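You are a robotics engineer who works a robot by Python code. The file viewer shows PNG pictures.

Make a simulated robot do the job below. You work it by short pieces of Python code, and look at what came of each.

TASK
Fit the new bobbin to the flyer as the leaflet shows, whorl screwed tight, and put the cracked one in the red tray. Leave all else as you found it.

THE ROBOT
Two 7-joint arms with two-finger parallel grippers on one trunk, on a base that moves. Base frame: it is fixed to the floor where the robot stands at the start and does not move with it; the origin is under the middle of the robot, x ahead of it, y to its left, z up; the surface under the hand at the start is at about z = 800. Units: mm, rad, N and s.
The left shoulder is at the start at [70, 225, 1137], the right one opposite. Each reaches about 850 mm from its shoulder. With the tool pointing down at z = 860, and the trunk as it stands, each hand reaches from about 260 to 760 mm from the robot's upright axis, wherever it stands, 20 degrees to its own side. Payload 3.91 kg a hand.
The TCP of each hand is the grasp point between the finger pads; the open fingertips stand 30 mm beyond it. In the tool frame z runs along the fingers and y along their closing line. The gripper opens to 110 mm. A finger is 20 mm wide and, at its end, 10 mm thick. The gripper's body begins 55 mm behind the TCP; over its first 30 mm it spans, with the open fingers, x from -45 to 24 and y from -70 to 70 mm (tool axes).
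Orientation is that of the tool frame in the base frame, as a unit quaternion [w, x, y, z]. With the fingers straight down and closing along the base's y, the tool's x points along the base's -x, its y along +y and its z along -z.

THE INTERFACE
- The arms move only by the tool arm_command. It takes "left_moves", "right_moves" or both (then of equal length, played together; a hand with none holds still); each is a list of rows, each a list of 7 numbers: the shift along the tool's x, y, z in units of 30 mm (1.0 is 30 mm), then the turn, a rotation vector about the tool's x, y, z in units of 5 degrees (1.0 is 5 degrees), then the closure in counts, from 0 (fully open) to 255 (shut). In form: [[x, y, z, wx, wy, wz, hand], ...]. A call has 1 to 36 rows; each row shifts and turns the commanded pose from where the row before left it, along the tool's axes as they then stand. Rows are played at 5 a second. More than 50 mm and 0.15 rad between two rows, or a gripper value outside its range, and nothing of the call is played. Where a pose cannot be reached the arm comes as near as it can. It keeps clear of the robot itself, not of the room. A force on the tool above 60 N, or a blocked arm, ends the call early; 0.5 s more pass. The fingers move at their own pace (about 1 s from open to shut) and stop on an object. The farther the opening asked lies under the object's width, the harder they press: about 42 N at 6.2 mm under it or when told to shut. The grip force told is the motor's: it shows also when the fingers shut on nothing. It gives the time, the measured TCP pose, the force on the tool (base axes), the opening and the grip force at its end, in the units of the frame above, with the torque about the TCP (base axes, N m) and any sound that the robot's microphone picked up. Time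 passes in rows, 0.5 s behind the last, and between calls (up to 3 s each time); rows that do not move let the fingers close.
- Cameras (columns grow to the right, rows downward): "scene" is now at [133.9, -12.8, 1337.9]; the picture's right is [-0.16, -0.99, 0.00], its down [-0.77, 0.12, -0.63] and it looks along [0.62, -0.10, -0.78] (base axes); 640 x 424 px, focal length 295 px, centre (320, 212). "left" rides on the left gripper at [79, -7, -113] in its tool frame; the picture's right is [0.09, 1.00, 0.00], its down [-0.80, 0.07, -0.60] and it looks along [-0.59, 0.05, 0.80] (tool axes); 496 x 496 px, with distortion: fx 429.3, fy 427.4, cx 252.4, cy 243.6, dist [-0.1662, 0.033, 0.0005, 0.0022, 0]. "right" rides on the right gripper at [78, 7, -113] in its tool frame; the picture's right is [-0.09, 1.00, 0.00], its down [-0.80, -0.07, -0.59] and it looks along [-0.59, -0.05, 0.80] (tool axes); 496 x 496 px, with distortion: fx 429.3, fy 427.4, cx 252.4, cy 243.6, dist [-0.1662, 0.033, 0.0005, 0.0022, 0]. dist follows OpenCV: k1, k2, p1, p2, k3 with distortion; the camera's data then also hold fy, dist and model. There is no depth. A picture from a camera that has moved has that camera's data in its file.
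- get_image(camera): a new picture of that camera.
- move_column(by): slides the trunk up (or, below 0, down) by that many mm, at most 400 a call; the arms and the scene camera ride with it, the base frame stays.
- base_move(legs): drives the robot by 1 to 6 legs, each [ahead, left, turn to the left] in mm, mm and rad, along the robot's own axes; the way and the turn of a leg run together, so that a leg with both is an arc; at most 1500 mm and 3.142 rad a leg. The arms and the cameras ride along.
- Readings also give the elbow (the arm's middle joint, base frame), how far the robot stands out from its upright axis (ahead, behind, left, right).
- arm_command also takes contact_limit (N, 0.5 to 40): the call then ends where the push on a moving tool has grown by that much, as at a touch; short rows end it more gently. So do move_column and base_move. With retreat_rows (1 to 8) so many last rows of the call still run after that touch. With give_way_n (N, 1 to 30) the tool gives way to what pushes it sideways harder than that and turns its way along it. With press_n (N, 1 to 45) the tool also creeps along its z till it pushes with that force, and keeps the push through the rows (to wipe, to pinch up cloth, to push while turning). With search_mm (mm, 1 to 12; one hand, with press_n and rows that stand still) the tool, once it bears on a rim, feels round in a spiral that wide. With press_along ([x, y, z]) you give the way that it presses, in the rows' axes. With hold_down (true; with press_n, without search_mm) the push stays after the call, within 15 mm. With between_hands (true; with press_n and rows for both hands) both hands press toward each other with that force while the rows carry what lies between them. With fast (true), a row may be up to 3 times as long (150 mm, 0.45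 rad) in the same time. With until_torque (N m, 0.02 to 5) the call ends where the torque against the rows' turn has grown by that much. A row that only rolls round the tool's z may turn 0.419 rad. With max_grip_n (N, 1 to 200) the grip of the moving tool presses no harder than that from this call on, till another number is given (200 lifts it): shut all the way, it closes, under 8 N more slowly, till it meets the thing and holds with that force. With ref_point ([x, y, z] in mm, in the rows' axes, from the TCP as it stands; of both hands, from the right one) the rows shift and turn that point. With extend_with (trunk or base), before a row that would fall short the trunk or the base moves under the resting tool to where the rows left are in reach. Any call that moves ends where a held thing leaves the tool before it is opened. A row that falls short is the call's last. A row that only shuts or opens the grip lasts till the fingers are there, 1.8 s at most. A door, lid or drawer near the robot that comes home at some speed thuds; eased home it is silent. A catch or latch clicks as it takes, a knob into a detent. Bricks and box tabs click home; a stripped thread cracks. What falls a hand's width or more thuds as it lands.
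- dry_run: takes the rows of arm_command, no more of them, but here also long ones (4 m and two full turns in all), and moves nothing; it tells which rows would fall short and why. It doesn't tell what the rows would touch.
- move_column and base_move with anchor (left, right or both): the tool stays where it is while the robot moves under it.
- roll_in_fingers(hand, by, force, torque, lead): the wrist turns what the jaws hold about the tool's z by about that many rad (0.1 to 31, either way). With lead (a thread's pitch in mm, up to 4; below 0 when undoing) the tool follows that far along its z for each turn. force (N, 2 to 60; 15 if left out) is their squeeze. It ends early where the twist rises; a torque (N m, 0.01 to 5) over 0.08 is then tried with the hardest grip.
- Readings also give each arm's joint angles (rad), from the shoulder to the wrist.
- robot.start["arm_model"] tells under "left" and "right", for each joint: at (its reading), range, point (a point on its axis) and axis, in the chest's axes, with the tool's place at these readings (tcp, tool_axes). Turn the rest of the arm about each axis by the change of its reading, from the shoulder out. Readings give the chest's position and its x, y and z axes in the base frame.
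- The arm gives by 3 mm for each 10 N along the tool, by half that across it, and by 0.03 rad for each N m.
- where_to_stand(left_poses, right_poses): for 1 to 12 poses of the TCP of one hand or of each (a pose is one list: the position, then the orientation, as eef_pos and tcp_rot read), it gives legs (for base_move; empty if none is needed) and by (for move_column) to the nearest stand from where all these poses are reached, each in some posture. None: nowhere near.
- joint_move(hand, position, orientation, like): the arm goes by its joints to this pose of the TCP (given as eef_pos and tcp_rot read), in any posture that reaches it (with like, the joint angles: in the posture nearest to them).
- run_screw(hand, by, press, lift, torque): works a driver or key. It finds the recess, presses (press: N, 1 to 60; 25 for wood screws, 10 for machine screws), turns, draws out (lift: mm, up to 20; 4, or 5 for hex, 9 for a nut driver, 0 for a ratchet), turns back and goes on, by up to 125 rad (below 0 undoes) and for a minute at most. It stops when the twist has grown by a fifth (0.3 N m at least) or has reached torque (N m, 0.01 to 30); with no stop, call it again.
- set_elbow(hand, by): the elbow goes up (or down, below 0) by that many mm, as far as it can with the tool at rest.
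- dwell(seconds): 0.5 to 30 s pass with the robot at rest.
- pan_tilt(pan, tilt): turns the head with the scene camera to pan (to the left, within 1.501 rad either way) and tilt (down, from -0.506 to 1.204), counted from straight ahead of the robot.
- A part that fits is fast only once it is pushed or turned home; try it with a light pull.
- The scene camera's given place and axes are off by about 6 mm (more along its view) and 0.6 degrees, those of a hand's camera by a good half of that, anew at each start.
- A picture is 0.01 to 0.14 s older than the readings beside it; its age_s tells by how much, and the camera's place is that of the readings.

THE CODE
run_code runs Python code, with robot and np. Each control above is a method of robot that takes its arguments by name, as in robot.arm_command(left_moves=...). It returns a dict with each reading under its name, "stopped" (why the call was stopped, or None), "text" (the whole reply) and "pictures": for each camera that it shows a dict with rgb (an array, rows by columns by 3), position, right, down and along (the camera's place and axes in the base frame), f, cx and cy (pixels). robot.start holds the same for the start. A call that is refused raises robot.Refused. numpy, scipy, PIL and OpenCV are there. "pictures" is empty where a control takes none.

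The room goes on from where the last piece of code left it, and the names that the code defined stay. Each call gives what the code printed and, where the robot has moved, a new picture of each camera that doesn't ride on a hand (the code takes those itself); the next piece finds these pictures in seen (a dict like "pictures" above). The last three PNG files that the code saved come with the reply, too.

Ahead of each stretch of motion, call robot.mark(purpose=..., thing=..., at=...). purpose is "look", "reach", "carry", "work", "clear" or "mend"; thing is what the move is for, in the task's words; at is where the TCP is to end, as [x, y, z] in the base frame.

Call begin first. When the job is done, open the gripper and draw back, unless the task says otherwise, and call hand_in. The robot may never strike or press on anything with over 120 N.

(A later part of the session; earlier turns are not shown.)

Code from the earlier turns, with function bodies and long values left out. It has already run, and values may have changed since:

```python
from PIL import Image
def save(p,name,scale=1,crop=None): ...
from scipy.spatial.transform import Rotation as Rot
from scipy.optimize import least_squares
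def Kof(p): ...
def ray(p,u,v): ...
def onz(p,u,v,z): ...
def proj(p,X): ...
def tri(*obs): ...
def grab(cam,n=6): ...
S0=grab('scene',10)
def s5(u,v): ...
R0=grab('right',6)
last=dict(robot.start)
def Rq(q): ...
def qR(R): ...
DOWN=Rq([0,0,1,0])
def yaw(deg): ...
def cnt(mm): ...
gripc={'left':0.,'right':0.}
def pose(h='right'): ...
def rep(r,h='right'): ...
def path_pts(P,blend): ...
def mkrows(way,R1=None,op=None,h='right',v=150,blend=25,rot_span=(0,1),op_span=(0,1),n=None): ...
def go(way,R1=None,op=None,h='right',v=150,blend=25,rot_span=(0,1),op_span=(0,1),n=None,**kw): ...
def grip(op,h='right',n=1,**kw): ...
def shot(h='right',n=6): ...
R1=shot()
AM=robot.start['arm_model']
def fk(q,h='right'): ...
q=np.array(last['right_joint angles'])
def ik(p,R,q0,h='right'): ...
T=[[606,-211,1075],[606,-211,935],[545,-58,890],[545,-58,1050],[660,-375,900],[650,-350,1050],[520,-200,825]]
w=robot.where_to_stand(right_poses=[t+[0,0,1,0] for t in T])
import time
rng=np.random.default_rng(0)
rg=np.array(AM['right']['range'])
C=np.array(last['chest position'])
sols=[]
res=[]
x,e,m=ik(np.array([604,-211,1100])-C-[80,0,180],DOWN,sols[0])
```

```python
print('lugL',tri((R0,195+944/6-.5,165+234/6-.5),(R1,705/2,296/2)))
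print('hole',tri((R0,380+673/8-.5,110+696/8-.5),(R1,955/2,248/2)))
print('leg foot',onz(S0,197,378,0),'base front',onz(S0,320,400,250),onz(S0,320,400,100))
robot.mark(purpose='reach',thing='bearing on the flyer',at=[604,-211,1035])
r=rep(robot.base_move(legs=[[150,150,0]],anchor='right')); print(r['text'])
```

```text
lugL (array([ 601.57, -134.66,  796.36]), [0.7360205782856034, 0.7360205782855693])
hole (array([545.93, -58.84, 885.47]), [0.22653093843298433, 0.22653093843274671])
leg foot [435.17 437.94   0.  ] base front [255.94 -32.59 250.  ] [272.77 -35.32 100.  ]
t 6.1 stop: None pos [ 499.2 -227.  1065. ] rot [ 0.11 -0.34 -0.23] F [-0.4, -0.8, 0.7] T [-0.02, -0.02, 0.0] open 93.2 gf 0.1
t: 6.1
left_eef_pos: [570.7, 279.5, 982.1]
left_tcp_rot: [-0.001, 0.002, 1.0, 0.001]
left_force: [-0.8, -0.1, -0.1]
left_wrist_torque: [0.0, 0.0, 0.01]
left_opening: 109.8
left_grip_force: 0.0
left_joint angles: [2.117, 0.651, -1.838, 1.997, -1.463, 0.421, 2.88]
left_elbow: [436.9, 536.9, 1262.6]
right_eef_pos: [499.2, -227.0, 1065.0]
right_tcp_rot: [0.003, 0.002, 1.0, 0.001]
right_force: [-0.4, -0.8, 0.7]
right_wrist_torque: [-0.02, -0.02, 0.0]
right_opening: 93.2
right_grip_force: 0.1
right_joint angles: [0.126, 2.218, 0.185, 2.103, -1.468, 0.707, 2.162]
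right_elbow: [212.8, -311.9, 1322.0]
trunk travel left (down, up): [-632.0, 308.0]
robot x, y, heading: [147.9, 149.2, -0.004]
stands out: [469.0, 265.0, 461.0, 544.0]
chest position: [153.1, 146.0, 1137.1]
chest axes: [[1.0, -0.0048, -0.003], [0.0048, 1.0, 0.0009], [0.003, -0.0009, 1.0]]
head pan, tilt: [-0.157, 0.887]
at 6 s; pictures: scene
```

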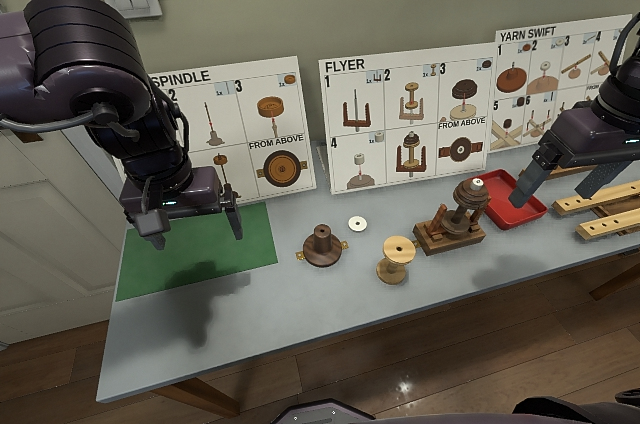

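```python
S1=grab('scene',10)
save(S1,'s1.png',6,(315,35,500,200))
save(S1,'s2.png',8,(370,165,505,295))
for w in ([[606,-211,1085],[606,-211,935],[520,-200,825]],[[606,-211,1085],[650,-350,1050],[660,-375,900]],[[545,-58,1000],[545,-58,890],[545,-58,1050],[606,-211,1085]]):
    print(robot.dry_run(right_moves=mkrows(w,yaw(0),blend=1))['text'])
```

```text
every row is in reach
every row is in reach
every row is in reach
at 6 s; pictures: scene, s1.png, s2.png
```

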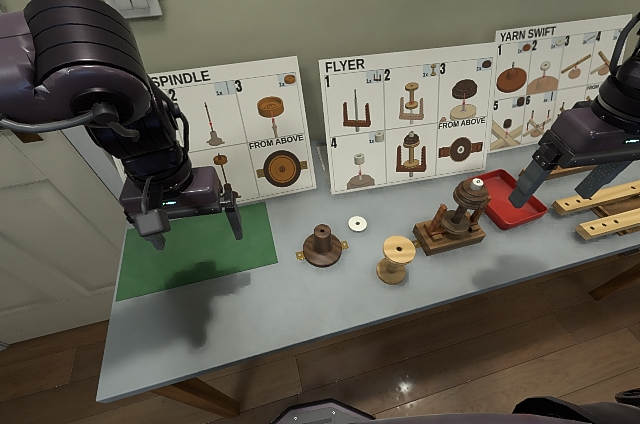

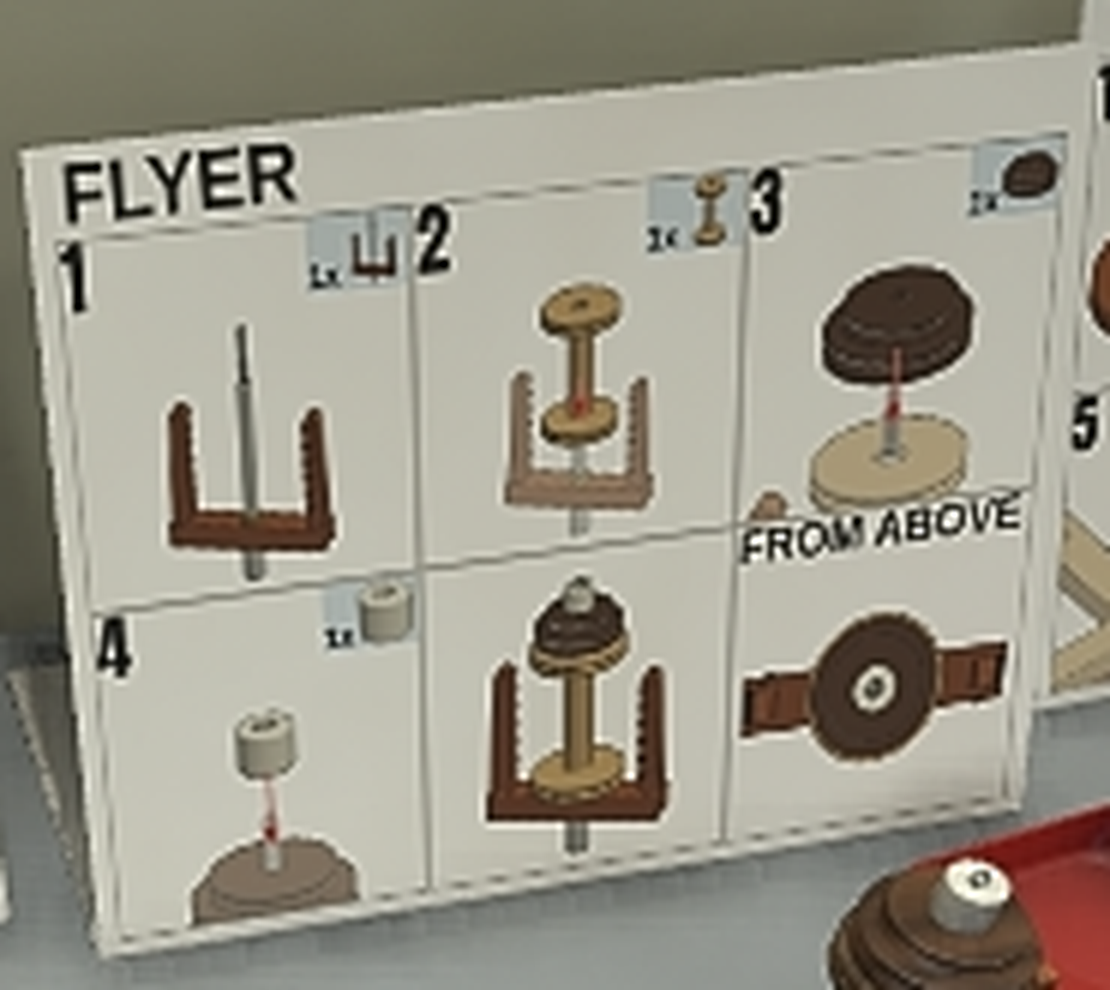

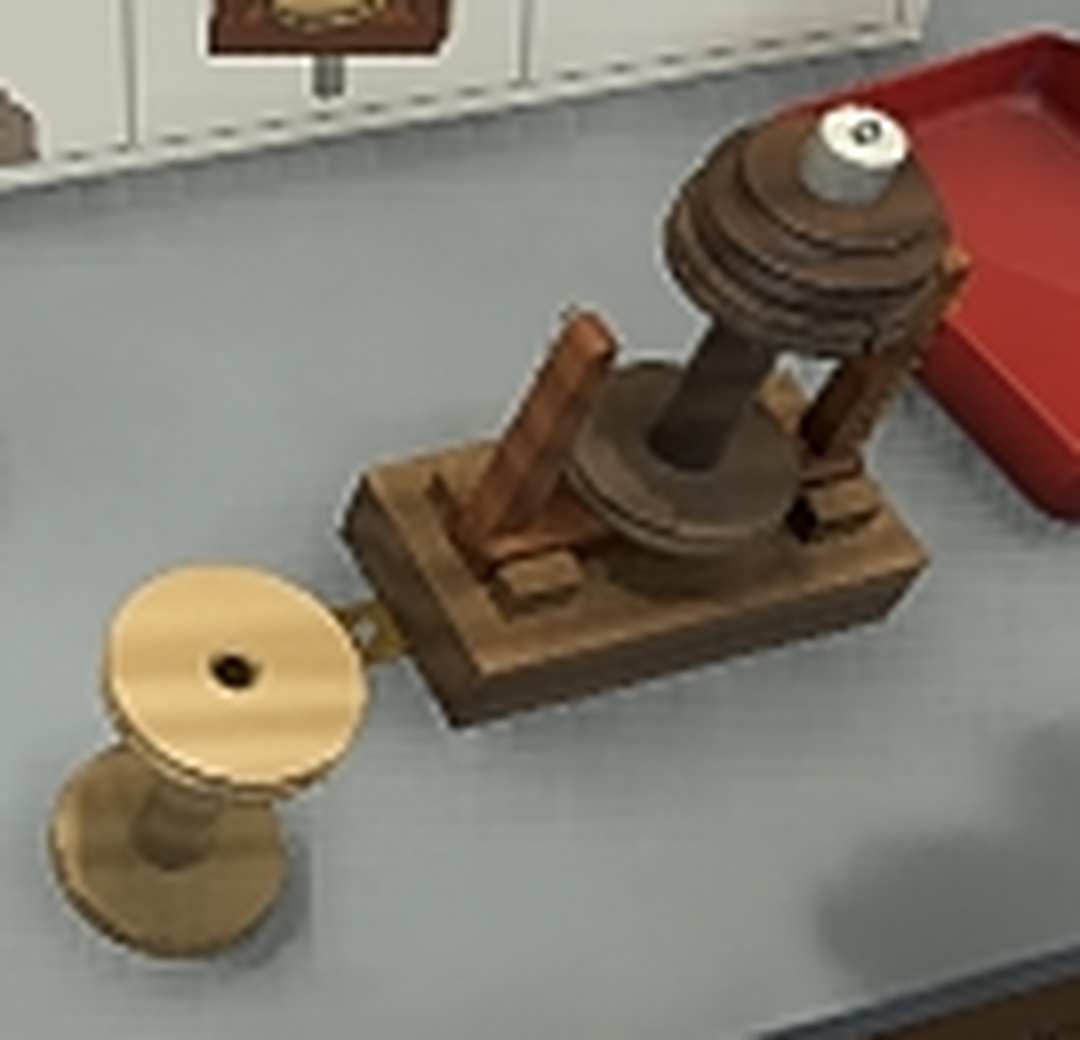

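```python
R2=shot()
robot.mark(purpose='reach',thing='bearing on the flyer',at=[605,-212,1015])
r=go([[590,-214,1055],[605,-212,1015]],yaw(0),op=50,blend=60)
print(r['right_joint angles'])
R3=shot(); save(R2,'r2.png',2); save(R3,'r3.png',2)
```

```text
t 8.6 stop: None pos [ 606.9 -209.8 1016.1] rot [ 0.    0.11 -0.23] F [-0.2, 0.4, -0.5] T [-0.02, -0.01, -0.02] open 49.8 gf 0.0
    {"right joints allow a turn about the tool's z of": [0.698, -5.236]}
[-0.38, 2.388, 0.358, 1.82, -1.194, 0.674, 2.262]
at 9 s; pictures: scene, r2.png, r3.png
```

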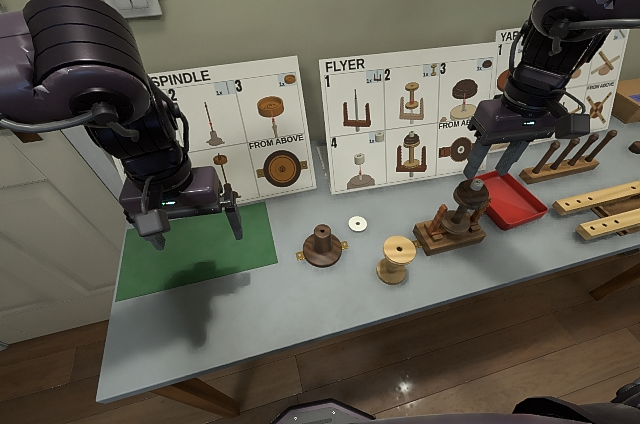

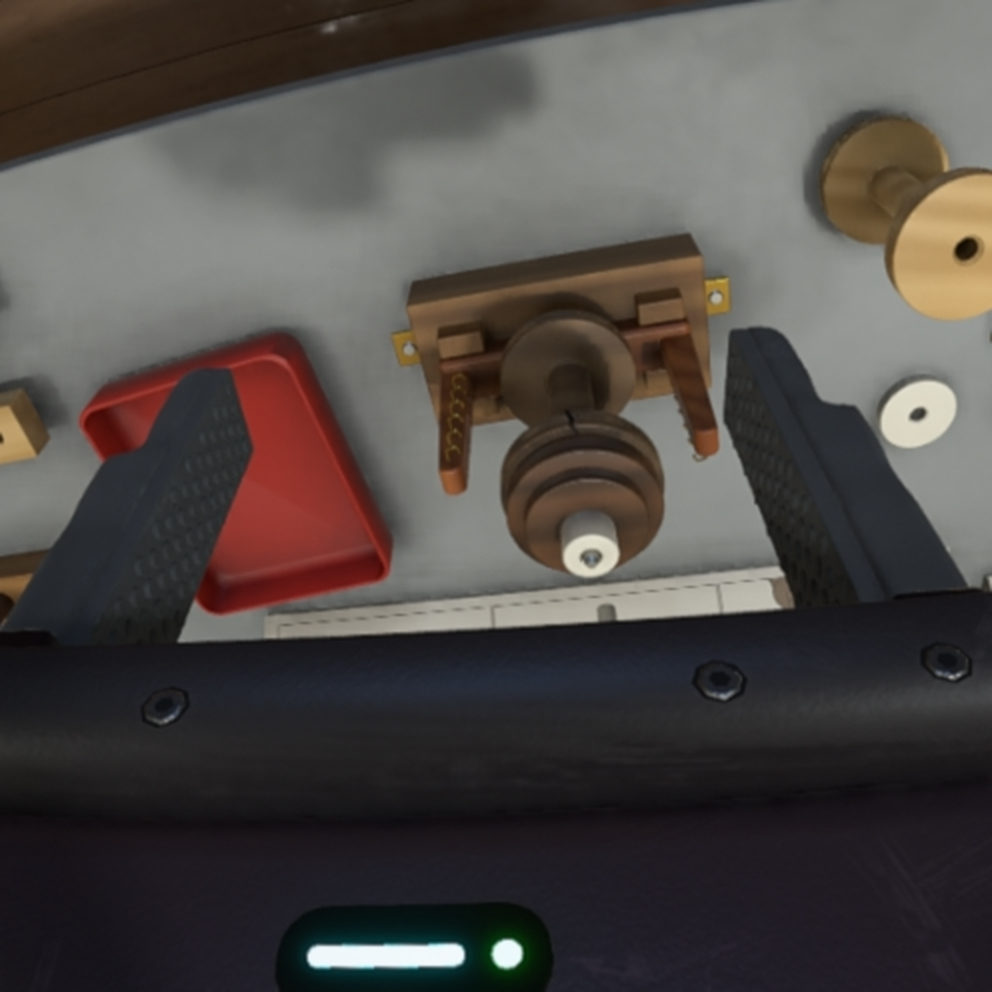

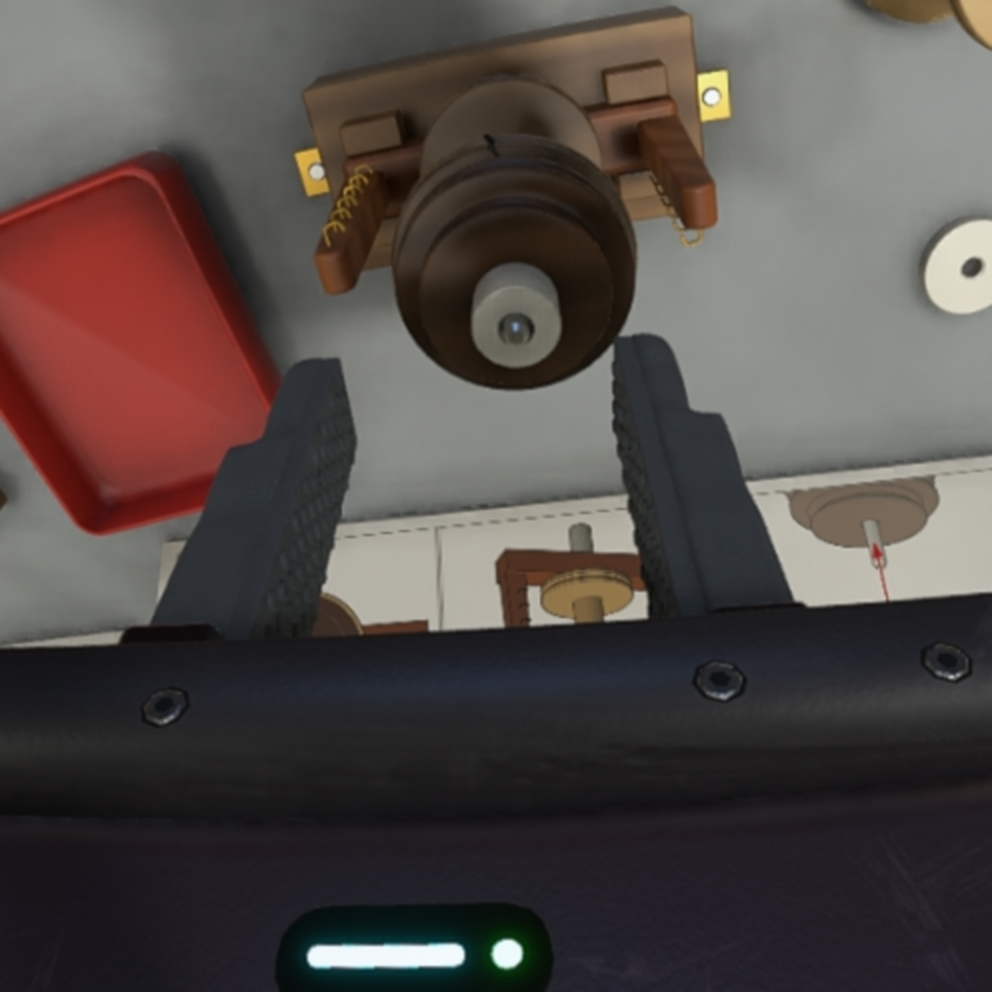

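```python
from PIL import ImageDraw
def zoom(p,c,half,sc,pts=None,gamma=1.0,curves=None):
    x0,y0=int(c[0]-half),int(c[1]-half)
    a=(255*(p['rgb']/255.)**gamma).astype(np.uint8)
    im=Image.fromarray(a).crop((x0,y0,x0+2*half,y0+2*half)).resize((2*half*sc,2*half*sc),Image.BICUBIC)
    d=ImageDraw.Draw(im)
    for u in range((x0//10+1)*10,x0+2*half,10): d.line([((u-x0+.5)*sc,0),((u-x0+.5)*sc,6)],fill='yellow'); d.text(((u-x0+.5)*sc+2,6),str(u),fill='yellow')
    for v in range((y0//10+1)*10,y0+2*half,10): d.line([(0,(v-y0+.5)*sc),(6,(v-y0+.5)*sc)],fill='yellow'); d.text((8,(v-y0+.5)*sc-4),str(v),fill='yellow')
    if pts is not None:
        for u,v in pts:
            X,Y=(u-x0+.5)*sc,(v-y0+.5)*sc; d.line([(X-4,Y),(X+4,Y)],fill='red'); d.line([(X,Y-4),(X,Y+4)],fill='red')
    for cu in (curves or []):
        for u,v in cu:
            X,Y=(u-x0+.5)*sc,(v-y0+.5)*sc; d.ellipse([X-1,Y-1,X+1,Y+1],fill='cyan')
    return im
def sheet(ims,cols,name):
    w,h=ims[0].size; S=Image.new('RGB',(w*cols,h*((len(ims)+cols-1)//cols)))
    for i,im in enumerate(ims): S.paste(im,((i%cols)*w,(i//cols)*h))
    S.save(name)
ims=[]
for sg in (-1,1):
  for p in (R0,R2,R3):
    P=[p['tcp']+p['R'].apply([x,sg*p['op']/2,30]) for x in (10,-10)]
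    uv=proj(p,P); print(uv.ravel(), (uv.mean(0)-32).astype(int))
    ims.append(zoom(p,uv.mean(0),32,6,uv,0.7))
sheet(ims,3,'f.png')
for p in (R0,R1,R2,R3):
    Ri=p['R'].inv(); print(Ri.apply(p['position']-p['tcp']),np.round(Ri.apply(p['right']),4).tolist(),np.round(Ri.apply(p['along']),4).tolist())
print(tri((R2,590/2-.25,556/2-.25),(R3,516/2-.25,325/2-.25)))
```

```text
[109.22 173.83 122.32 217.55] [ 83 163]
[127.54 173.4  139.64 217.41] [101 163]
[185.89 168.64 194.44 213.26] [158 158]
[402.61 151.18 397.29 197.86] [367 142]
[377.31 153.87 373.57 200.48] [343 145]
[319.19 158.14 319.22 204.15] [287 149]
[  77.97    6.13 -113.64] [-0.0863, 0.9963, 0.0036] [-0.5912, -0.054, 0.8047]
[  77.51    6.6  -114.47] [-0.0862, 0.9962, 0.0001] [-0.5911, -0.0511, 0.8051]
[  78.55    7.11 -113.46] [-0.0866, 0.9963, 0.0026] [-0.5918, -0.0535, 0.8043]
[  79.36    6.48 -115.14] [-0.0868, 0.9963, 0.0018] [-0.5906, -0.0528, 0.8052]
(array([ 604.22, -208.66,  970.55]), [0.6031127239474436, 0.6031127239474965])
at 9 s; pictures: f.png
```

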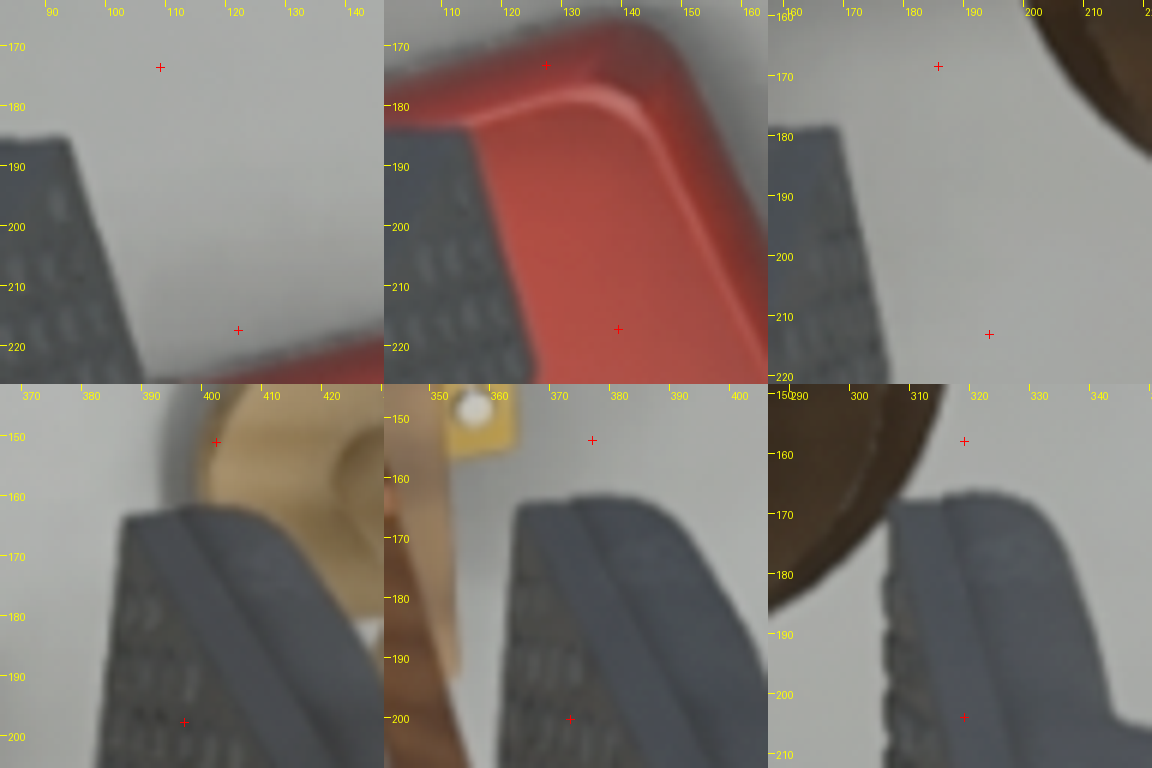

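```python
ims=[]
guess={0:[[(93.8,185.3),(106.5,226.5)],[(387.0,163.3),(382.6,206)]],1:[[(114.8,183.5),(126.3,224.5)],[(364.3,164.3),(361.2,207.3)]],2:[[(169.0,178.4),(177.7,220.5)],[(306.4,167.8),(305.6,211)]]}
for k in (0,1):
  for i,p in enumerate((R0,R2,R3)):
    uv=np.array(guess[i][k]); ims.append(zoom(p,uv.mean(0)+[0,6],36,6,uv,0.7))
sheet(ims,3,'f.png')
print(robot.get_image(camera='right').keys())
F={'lugL':[(351.8,203.5),(352.2,147.7),(357.5,148.3),(355.5,48.3)],
   'lugR':[(212.5,224.7),(198.5,172.5),(204.3,174),(158.3,86)],
   'bear':[None,(286.3,275.7),(294.8,277.6),(257.7,162.3)],
   'wash':[None,(453.7,206.5),(458.7,206.7),(485.7,133.3)],
   'hole':[(463.6,196.5),(477.2,123.7),(483.2,124.7),None]}
ims=[]
for i,p in enumerate((R0,R1,R2,R3)):
    for k in F:
        c=F[k][i]
        ims.append(zoom(p,c,12 if k!='bear' else 24,10 if k!='bear' else 5,[c]) if c else Image.new('RGB',(240,240)))
sheet(ims,5,'g.png')
```

```text
dict_keys(['stopped', 'text', 'taken', 'pictures'])
at 9 s; pictures: f.png, g.png
```

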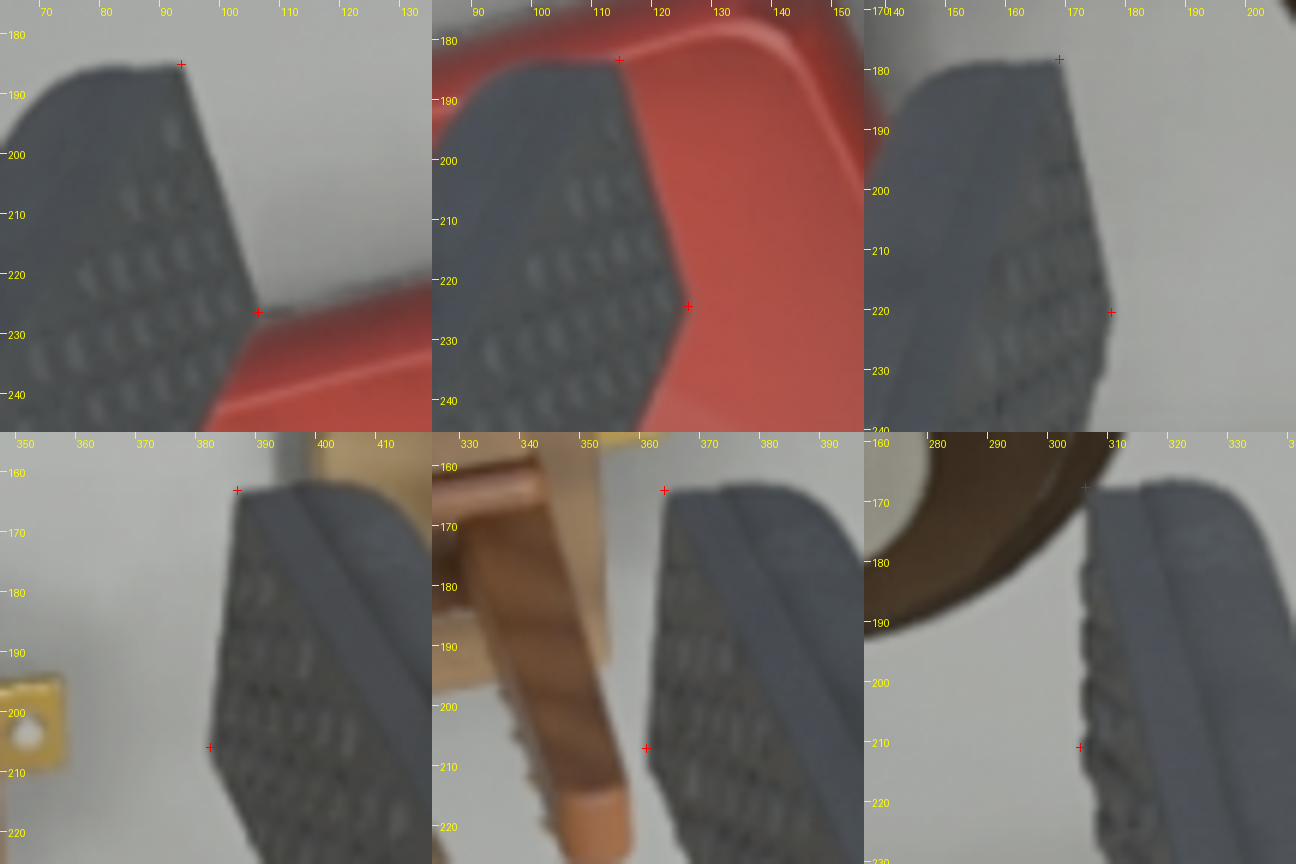

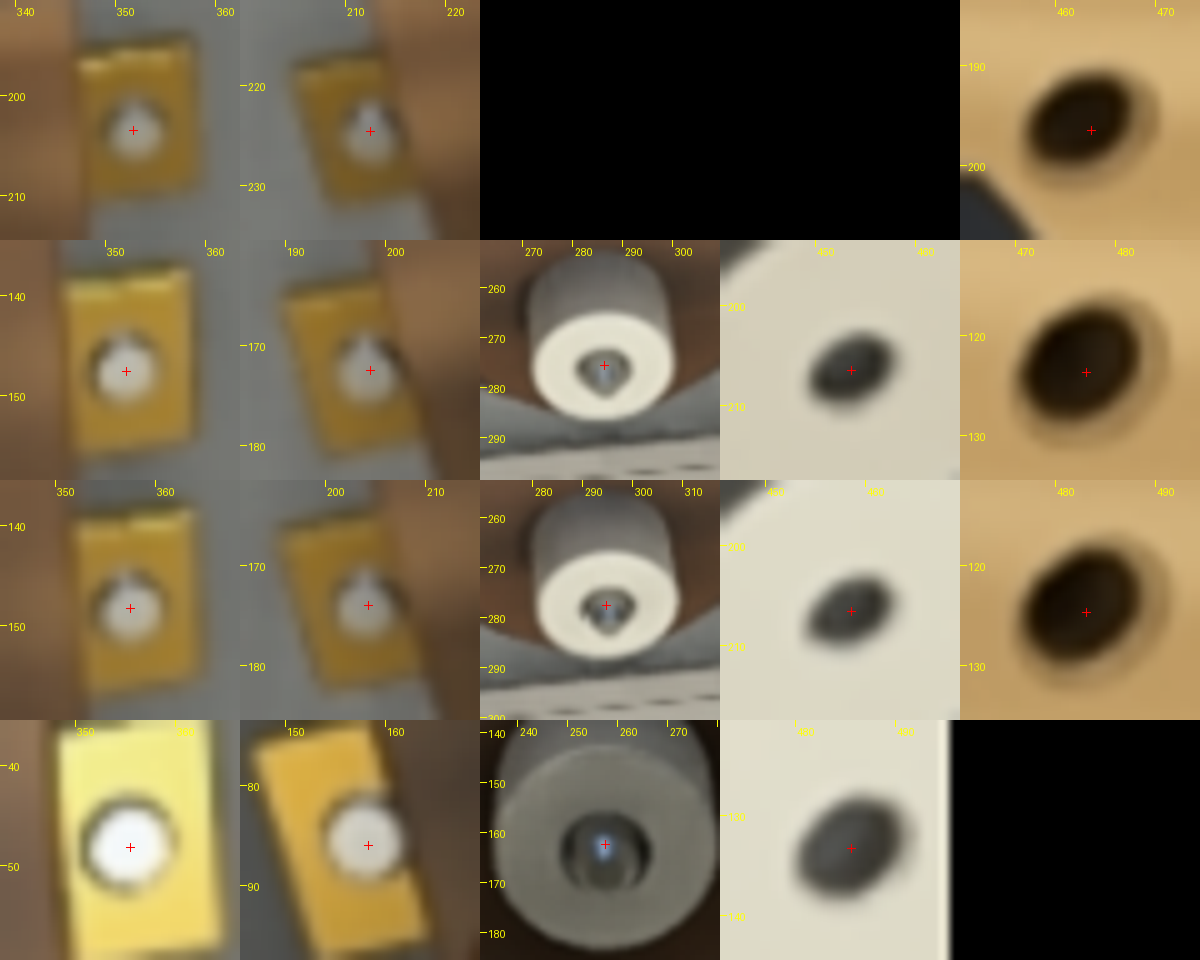

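```python
def camR(p):
    M=np.stack([p['right'],p['down'],p['along']],1); return Rot.from_matrix(M)
Mp=np.array([78.2,6.8,-113.3])
MR=Rot.concatenate([p['R'].inv()*camR(p) for p in (R0,R1,R2,R3)]).mean(); print(MR.as_matrix().T.round(4).tolist())
def tcp_of(p):
    R=camR(p)*MR.inv(); return np.array(p['position'])-R.apply(Mp),R
def mkcam(t,R,d,rgb=None):
    Rc=(R*MR*Rot.from_rotvec(np.radians(d[3:6]))).as_matrix()
    c={k:R0[k] for k in ('f','fy','cx','cy','dist')}
    c.update(position=t+R.apply(Mp+d[:3]),right=Rc[:,0],down=Rc[:,1],along=Rc[:,2],rgb=rgb,tcp=t,R=R); return c
guess[1][1][0]=(364.3,165.3); guess[2][1][1]=(306.0,210.8)
FO=[(op,sg,sx,guess[i][k][j]) for i,op in enumerate((109.9,93.2,49.8)) for k,sg in enumerate((-1,1)) for j,sx in enumerate((1,-1))]
F['lugL'][3]=(355.5,48.0);F['lugR'][3]=(157.9,85.5);F['bear'][3]=(257.6,162.8);F['lugR'][1]=(198.1,172.5);F['hole'][1]=(477.5,123.8);F['hole'][2]=(483.6,124.6)
views=[R0,R1,R2,R3]
def BA(views,F,tipsig=0.7):
    names=list(F); X0=[tri(*[(views[i],*c) for i,c in enumerate(F[k]) if c is not None])[0] for k in names]
    nv=len(views)
    def un(x):
        d=x[:6];V=x[9:9+6*nv].reshape(nv,6);X=x[9+6*nv:].reshape(-1,3)
        cams=[]
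        for p,v in zip(views,V):
            t,R=tcp_of(p); cams.append(mkcam(t+v[:3],Rot.from_rotvec(np.radians(v[3:]))*R,d,p['rgb']))
        return d,V,X,cams
    def f(x):
        d,V,X,cams=un(x);w,tz,g=x[6:9]
        r=[d[:3]/3,d[3:]/0.4,[(w-10)/0.7,(tz-30)/tipsig,g/0.5],(V[:,:3]/0.4).ravel(),(V[:,3:]/0.1).ravel()]
        c=mkcam(np.zeros(3),Rot.identity(),d)
        r.append(((proj(c,[[sx*w,sg*(op/2+g),tz] for op,sg,sx,uv in FO])-np.array([o[3] for o in FO]))/0.5).ravel())
        for k,Xk in zip(names,X):
            for i,uv in enumerate(F[k]):
                if uv is not None: r.append((proj(cams[i],Xk)[0]-uv)/0.35)
        return np.concatenate(r)
    s=least_squares(f,np.r_[np.zeros(6),10,30,0,np.zeros(6*nv),np.ravel(X0)])
    sd=np.sqrt(np.diag(np.linalg.inv(s.jac.T@s.jac)))
    d,V,X,cams=un(s.x)
    print('cost',2*s.cost,len(s.fun)-len(s.x),'d',s.x[:9],'sd',sd[:9]);print(V)
    for k,Xk,e in zip(names,X,sd[9+6*nv:].reshape(-1,3)): print(k,Xk,e)
    return d,dict(zip(names,X)),cams
D,PX,cams=BA(views,F)
print((PX['lugL']+PX['lugR'])/2)
for p in views: print(tcp_of(p)[0],p['tcp'],(tcp_of(p)[1]*DOWN.inv()).as_rotvec(degrees=True))
```

```text
[[-0.0865, 0.9963, 0.002], [-0.8019, -0.0684, -0.5935], [-0.5912, -0.0529, 0.8048]]
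cost 39.982513250446594 43 d [ 3.11  3.57  0.44  0.09  0.67 -0.04  9.42 29.98  0.6 ] sd [0.69 0.64 0.93 0.24 0.2  0.08 0.08 0.68 0.18]
[[ 0.02  0.1  -0.16  0.03  0.    0.05]
 [-0.52  0.23 -0.38 -0.01  0.08  0.06]
 [ 0.49 -0.08  0.7   0.01 -0.11 -0.07]
 [-0.   -0.25 -0.17 -0.01  0.01 -0.01]]
lugL [ 591.5  -127.99  806.02] [1.25 0.98 2.5 ]
lugR [ 607.26 -276.4   804.08] [1.3  0.99 2.43]
bear [ 599.23 -202.75  973.85] [1.04 0.35 1.82]
wash [662.34 -17.15 811.05] [2.09 2.04 3.63]
hole [538.08 -54.05 891.09] [1.49 1.71 3.09]
[ 599.38 -202.19  805.05]
[ 435.73 -227.13 1074.36] [ 435.5 -226.3 1074. ] [ 0.03 -0.12  0.01]
[ 502.66 -222.56 1067.05] [ 502.  -222.6 1065.9] [ 0.11 -0.34  0.02]
[ 498.94 -226.78 1065.22] [ 499.2 -227.  1065. ] [ 0.07 -0.39 -0.24]
[ 605.67 -210.11 1017.89] [ 606.9 -209.8 1016.1] [ 0.02  0.15 -0.25]
at 9 s; pictures: none, as the robot has not moved
```

```python
AX=np.array([599.25,-202.7])
def circ(c,z,r,n=60): 
    a=np.linspace(0,2*np.pi,n,endpoint=False); return np.c_[c[0]+r*np.cos(a),c[1]+r*np.sin(a),np.full(n,z)]
lv=[(973.8,10),(958,10),(958,23),(948,28),(936,30),(855,30)]
ims=[zoom(cams[2],(290,240),55,10,None,0.6,[proj(cams[2],circ(AX,z,r)) for z,r in lv])]
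ims[0].save('f.png')
zoom(cams[3],(257,125),75,7,None,0.5,[proj(cams[3],circ(AX,z,r)) for z,r in lv]).save('g.png')
print('armL',tri((cams[2],707/2,442/2),(cams[3],699/2,205/2)),'armR',tri((cams[2],454/2,482/2),(cams[3],334/2,270/2)))
```

```text
armL (array([ 594.  , -155.71,  922.77]), [0.1511225217014977, 0.15112252170139878]) armR (array([ 602.74, -248.42,  924.11]), [0.10694977879015742, 0.1069497787902129])
at 9 s; pictures: f.png, g.png
```

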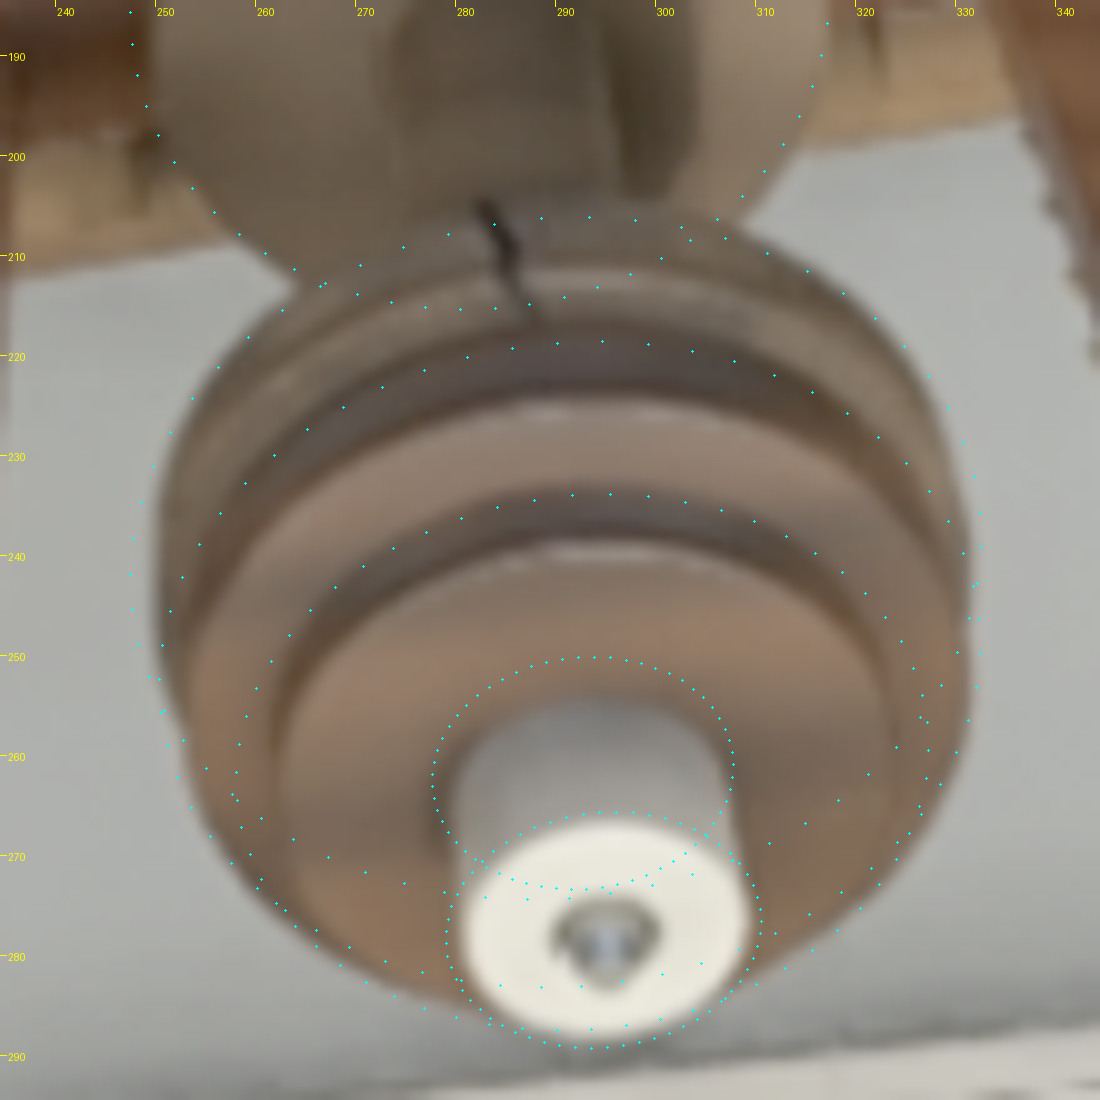

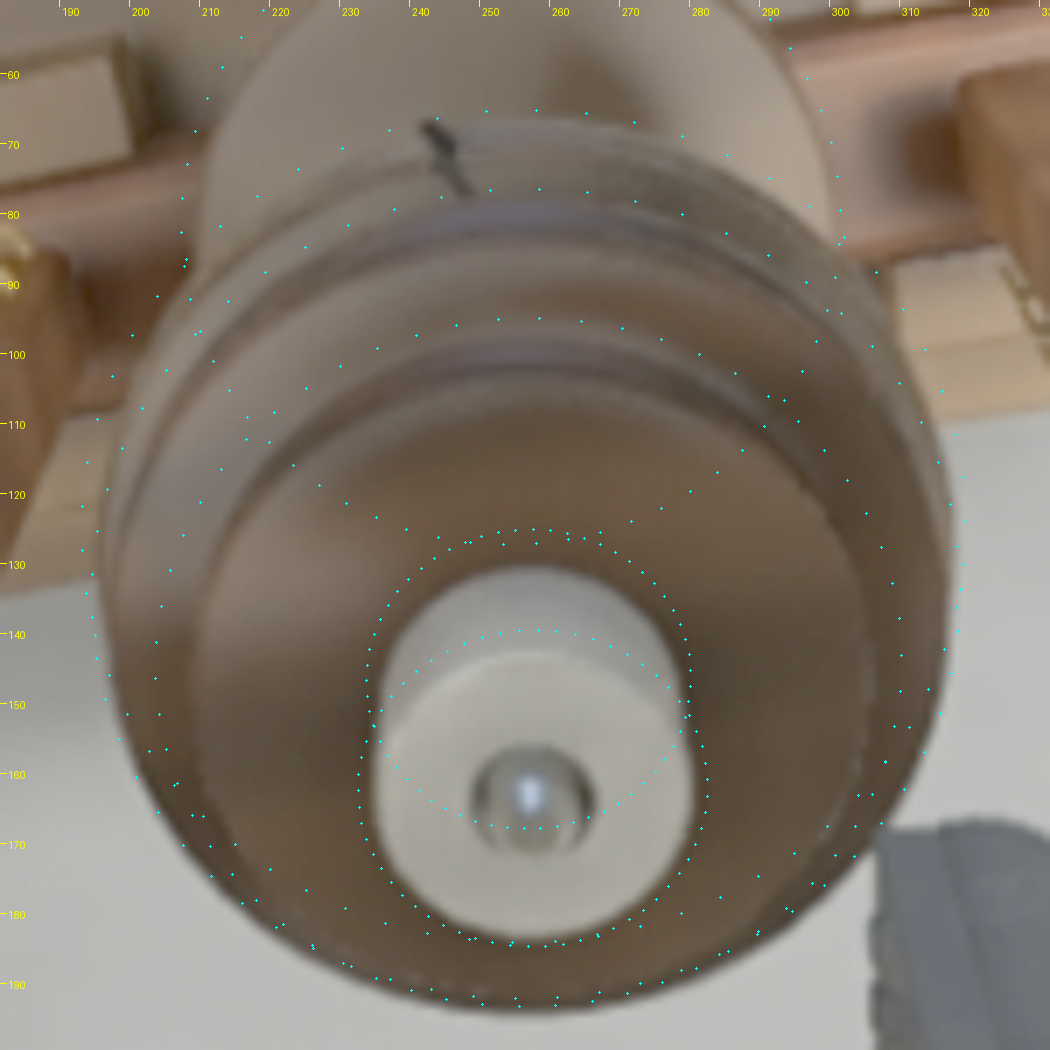

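```python
def shot(n=6):
    p=grab('right',n); p['op']=last['right_opening']
    t,R=tcp_of(p); p['tcp'],p['R']=t,R
    print('cam-tcp',t,(R*DOWN.inv()).as_rotvec(degrees=True))
    return p
def cal(p): return mkcam(*tcp_of(p),D,p['rgb'])
def sync(p):
    last['right_eef_pos']=list((np.array(last['right_eef_pos'])+tcp_of(p)[0])/2)
sync(R3)
robot.mark(purpose='reach',thing='bearing on the flyer',at=[599.3,-202.7,995])
r=go([[599.25,-202.7,1003],[599.25,-202.7,995]],yaw(0),op=34,v=50)
R4=shot(); c=cal(R4)
zoom(c,(245,180),70,7,None,0.6,[proj(c,circ(AX,z,r)) for z,r in [(973.8,9),(961.5,9),(961.5,20.5),(953,27)]]).save('g.png')
```

```text
t 9.9 stop: None pos [ 599.  -203.   993.4] rot [-0.11 -0.11  0.34] F [-0.7, -0.2, 0.5] T [-0.02, 0.02, 0.0] open 33.6 gf 0.0
    {"right joints allow a turn about the tool's z of": [0.698, -5.411]}
cam-tcp [ 598.32 -203.33  994.62] [ 0.01 -0.16  0.04]
at 10 s; pictures: scene, g.png
```

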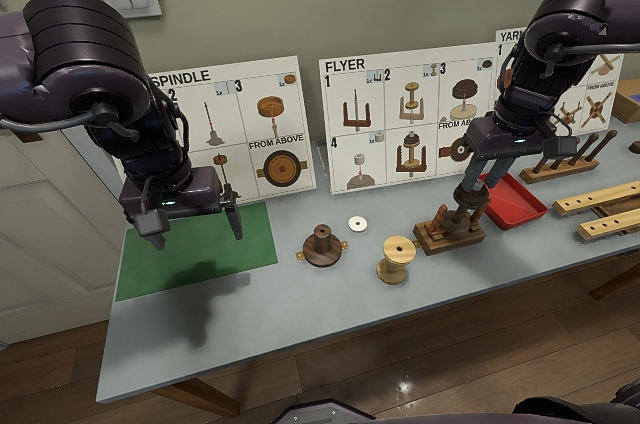

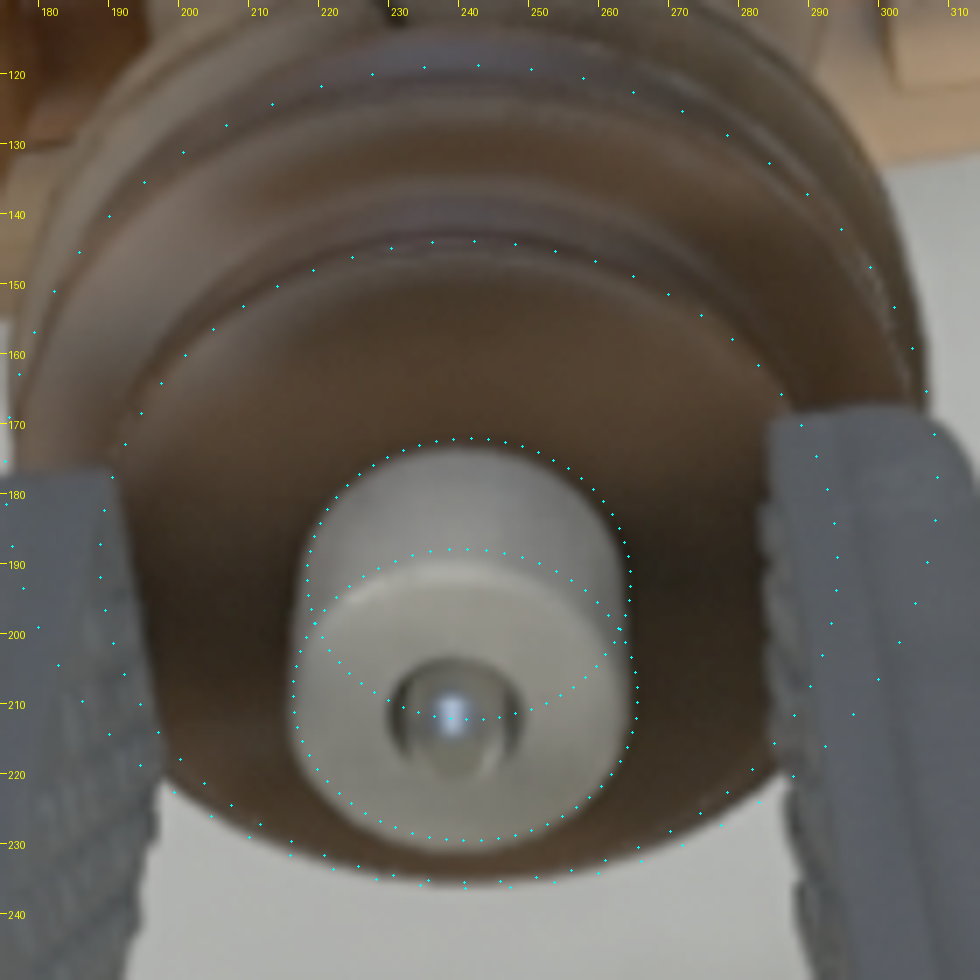

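```python
est={'p':np.array([598.85,-203.0,994.4]),'R':Rot.from_rotvec([-.03,-.09,.12],degrees=True)*DOWN}
def meas(): return np.array(last['right_eef_pos'],float),Rq(last['right_tcp_rot'])
def pose(h='right'): return est['p'].copy(),est['R']
def fuse(p,R,k=0.3):
    dp=p-est['p']; est['p']=est['p']+np.where(np.abs(dp)>2,1,k)*dp
    dr=(R*est['R'].inv()).as_rotvec(degrees=True); est['R']=Rot.from_rotvec(np.where(np.abs(dr)>0.9,1,k)*dr,degrees=True)*est['R']
def rep(r,h='right',k=0.3):
    last.update({k_:v for k_,v in r.items() if k_!='pictures'})
    p,R=meas(); fuse(p,R,0.8 if r.get('stopped') else k)
    print('t',r.get('t'),'stop:',r.get('stopped'),'pos',p,'rot',(R*DOWN.inv()).as_rotvec(degrees=True),'F',r[h+'_force'],'T',r[h+'_wrist_torque'],'open',r[h+'_opening'],'gf',r[h+'_grip_force'])
    ex={k_:v for k_,v in r.items() if k_ not in robot.start and 'joints allow' not in k_}
    if ex: print('   ',ex)
    return r
def go(way,R1=None,op=None,h='right',v=150,blend=25,rot_span=(0,1),op_span=(0,1),n=None,still=0,**kw):
    rows=mkrows(way,R1,op,h,v,blend,rot_span,op_span,n)
    t=robot.dry_run(right_moves=rows)['text']
    if 'every row is in reach' not in t: raise Exception(t)
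    rows+= [[0,0,0,0,0,0,rows[-1][6]]]*still
    r=robot.arm_command(right_moves=rows,**kw); gripc[h]=rows[-1][6]
    est['p']=np.atleast_2d(np.array(way,float))[-1].copy()
    if R1 is not None: est['R']=R1
    return rep(r,h)
def shot(n=6):
    p=grab('right',n); p['op']=last['right_opening']
    t,R=tcp_of(p); p['tcp'],p['R']=t,R
    fuse(t,R,0.25); p['est']=pose()
    print('cam-tcp',t,(R*DOWN.inv()).as_rotvec(degrees=True),'est',est['p'],(est['R']*DOWN.inv()).as_rotvec(degrees=True))
    return p
def cal(p): return mkcam(*p.get('est',tcp_of(p)),D,p['rgb'])
robot.mark(purpose='work',thing='bearing, off the shaft',at=[599.2,-202.9,1022])
grip(0,max_grip_n=14)
grip(0,n=2)
R5=shot()
p,_=pose()
r=go([[p[0],p[1],1022]],v=30,still=2,contact_limit=15)
R6=shot(); sheet([zoom(R5,(245,170),100,3,None,0.6),zoom(R6,(245,170),100,3,None,0.6)],2,'g.png')
```

```text
t 11.6 stop: None pos [ 599.  -203.5  993.8] rot [ 0.23 -0.11  0.11] F [-0.1, 0.4, -0.4] T [0.0, 0.04, -0.01] open 17.1 gf 11.4
    {'left_mean force': [-0.39, -0.03, -0.19], 'right_mean force': [0.11, -0.03, 0.07]}
t 12.1 stop: None pos [ 599.  -203.5  993.8] rot [ 0.11 -0.11  0.11] F [0.1, 0.2, -0.4] T [0.02, 0.02, 0.0] open 17.1 gf 11.2
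    {'left_mean force': [-0.12, -0.02, -0.05], 'right_mean force': [0.26, -0.14, -0.07]}
cam-tcp [ 597.86 -203.71  995.88] [ 0.12 -0.07  0.11] est [ 598.66 -203.37  994.54] [ 0.08 -0.09  0.12]
t 14.3 stop: None pos [ 596.  -204.6 1021.9] rot [ 0.11 -0.11  0.11] F [0.6, -0.3, -0.2] T [0.02, 0.01, 0.02] open 17.1 gf 11.3
    {'left_mean force': [-0.05, 0.16, -0.25], 'right_mean force': [0.07, 0.32, 0.04]}
cam-tcp [ 597.78 -204.23 1023.71] [ 0.3  -0.18  0.2 ] est [ 596.44 -203.86 1022.41] [ 0.14 -0.12  0.14]
at 14 s; pictures: scene, g.png
```

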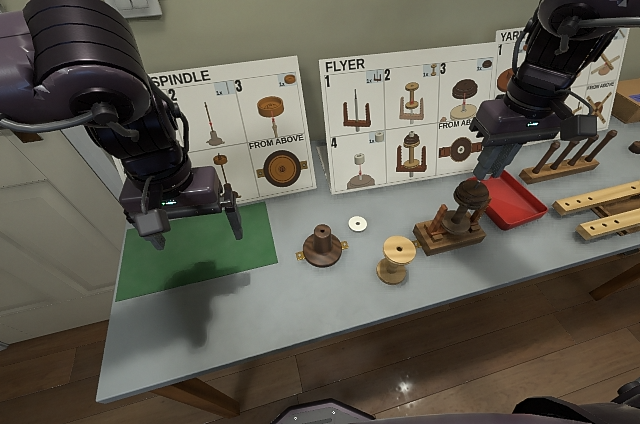

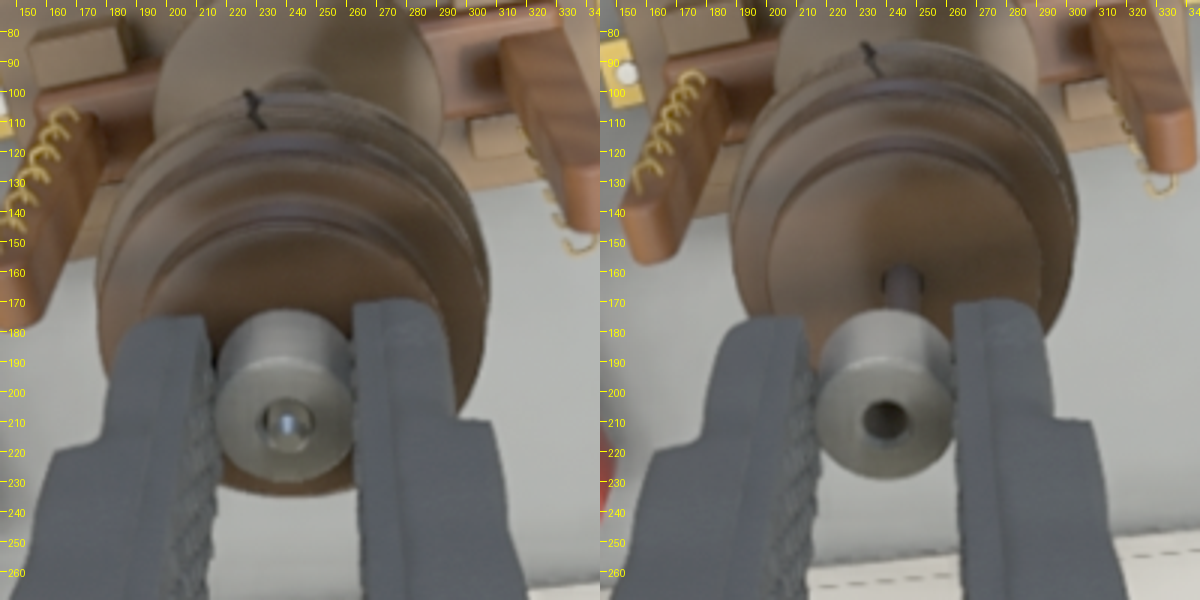

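```python
print('edge',onz(cams[0],250/2,237/2,802),onz(cams[0],600/2,172/2,802),'tray corner',onz(cams[2],290/2,345/2,825))
BS=np.array([522,-285.])
robot.mark(purpose='carry',thing='bearing, to the table',at=[522,-285,835])
r=go([[525,-280,1022],[*BS,900],[*BS,846]],yaw(0),v=170,blend=70)
R7=shot()
r=go([[*BS,830]],v=10,contact_limit=3)
R8=shot(); save(R8,'r.png',2)
```

```text
edge [ 481.5 -343.7  802. ] [ 465.8  -179.84  802.  ] tray corner [ 589.48 -327.3   825.  ]
t 17.2 stop: None pos [ 525.3 -286.2  845.8] rot [-0.23  0.    0.34] F [0.2, -0.7, 0.3] T [-0.01, -0.01, -0.03] open 17.1 gf 11.2
cam-tcp [ 524.33 -286.36  845.18] [-0.05 -0.05  0.25] est [ 525.06 -285.61  845.75] [-0.06 -0.01  0.14]
t 19.9 stop: stopped in row 11 (right hand): the force on the tool changed by as much as was asked; the commanded pose now lies on the row's line, as far along as the tool got pos [ 521.6 -286.6  834.5] rot [-0.23  0.    0.34] F [0.3, 0.6, 0.0] T [0.03, 0.0, -0.01] open 17.1 gf 11.5
    {'stopped in row 11 (right hand)': "the force on the tool changed by as much as was asked; the commanded pose now lies on the row's line, as far along as the tool got"}
cam-tcp [ 520.81 -284.5   835.95] [-0.1  -0.1   0.15] est [ 521.46 -285.83  834.86] [-0.17 -0.03  0.26]
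at 20 s; pictures: scene, r.png
```

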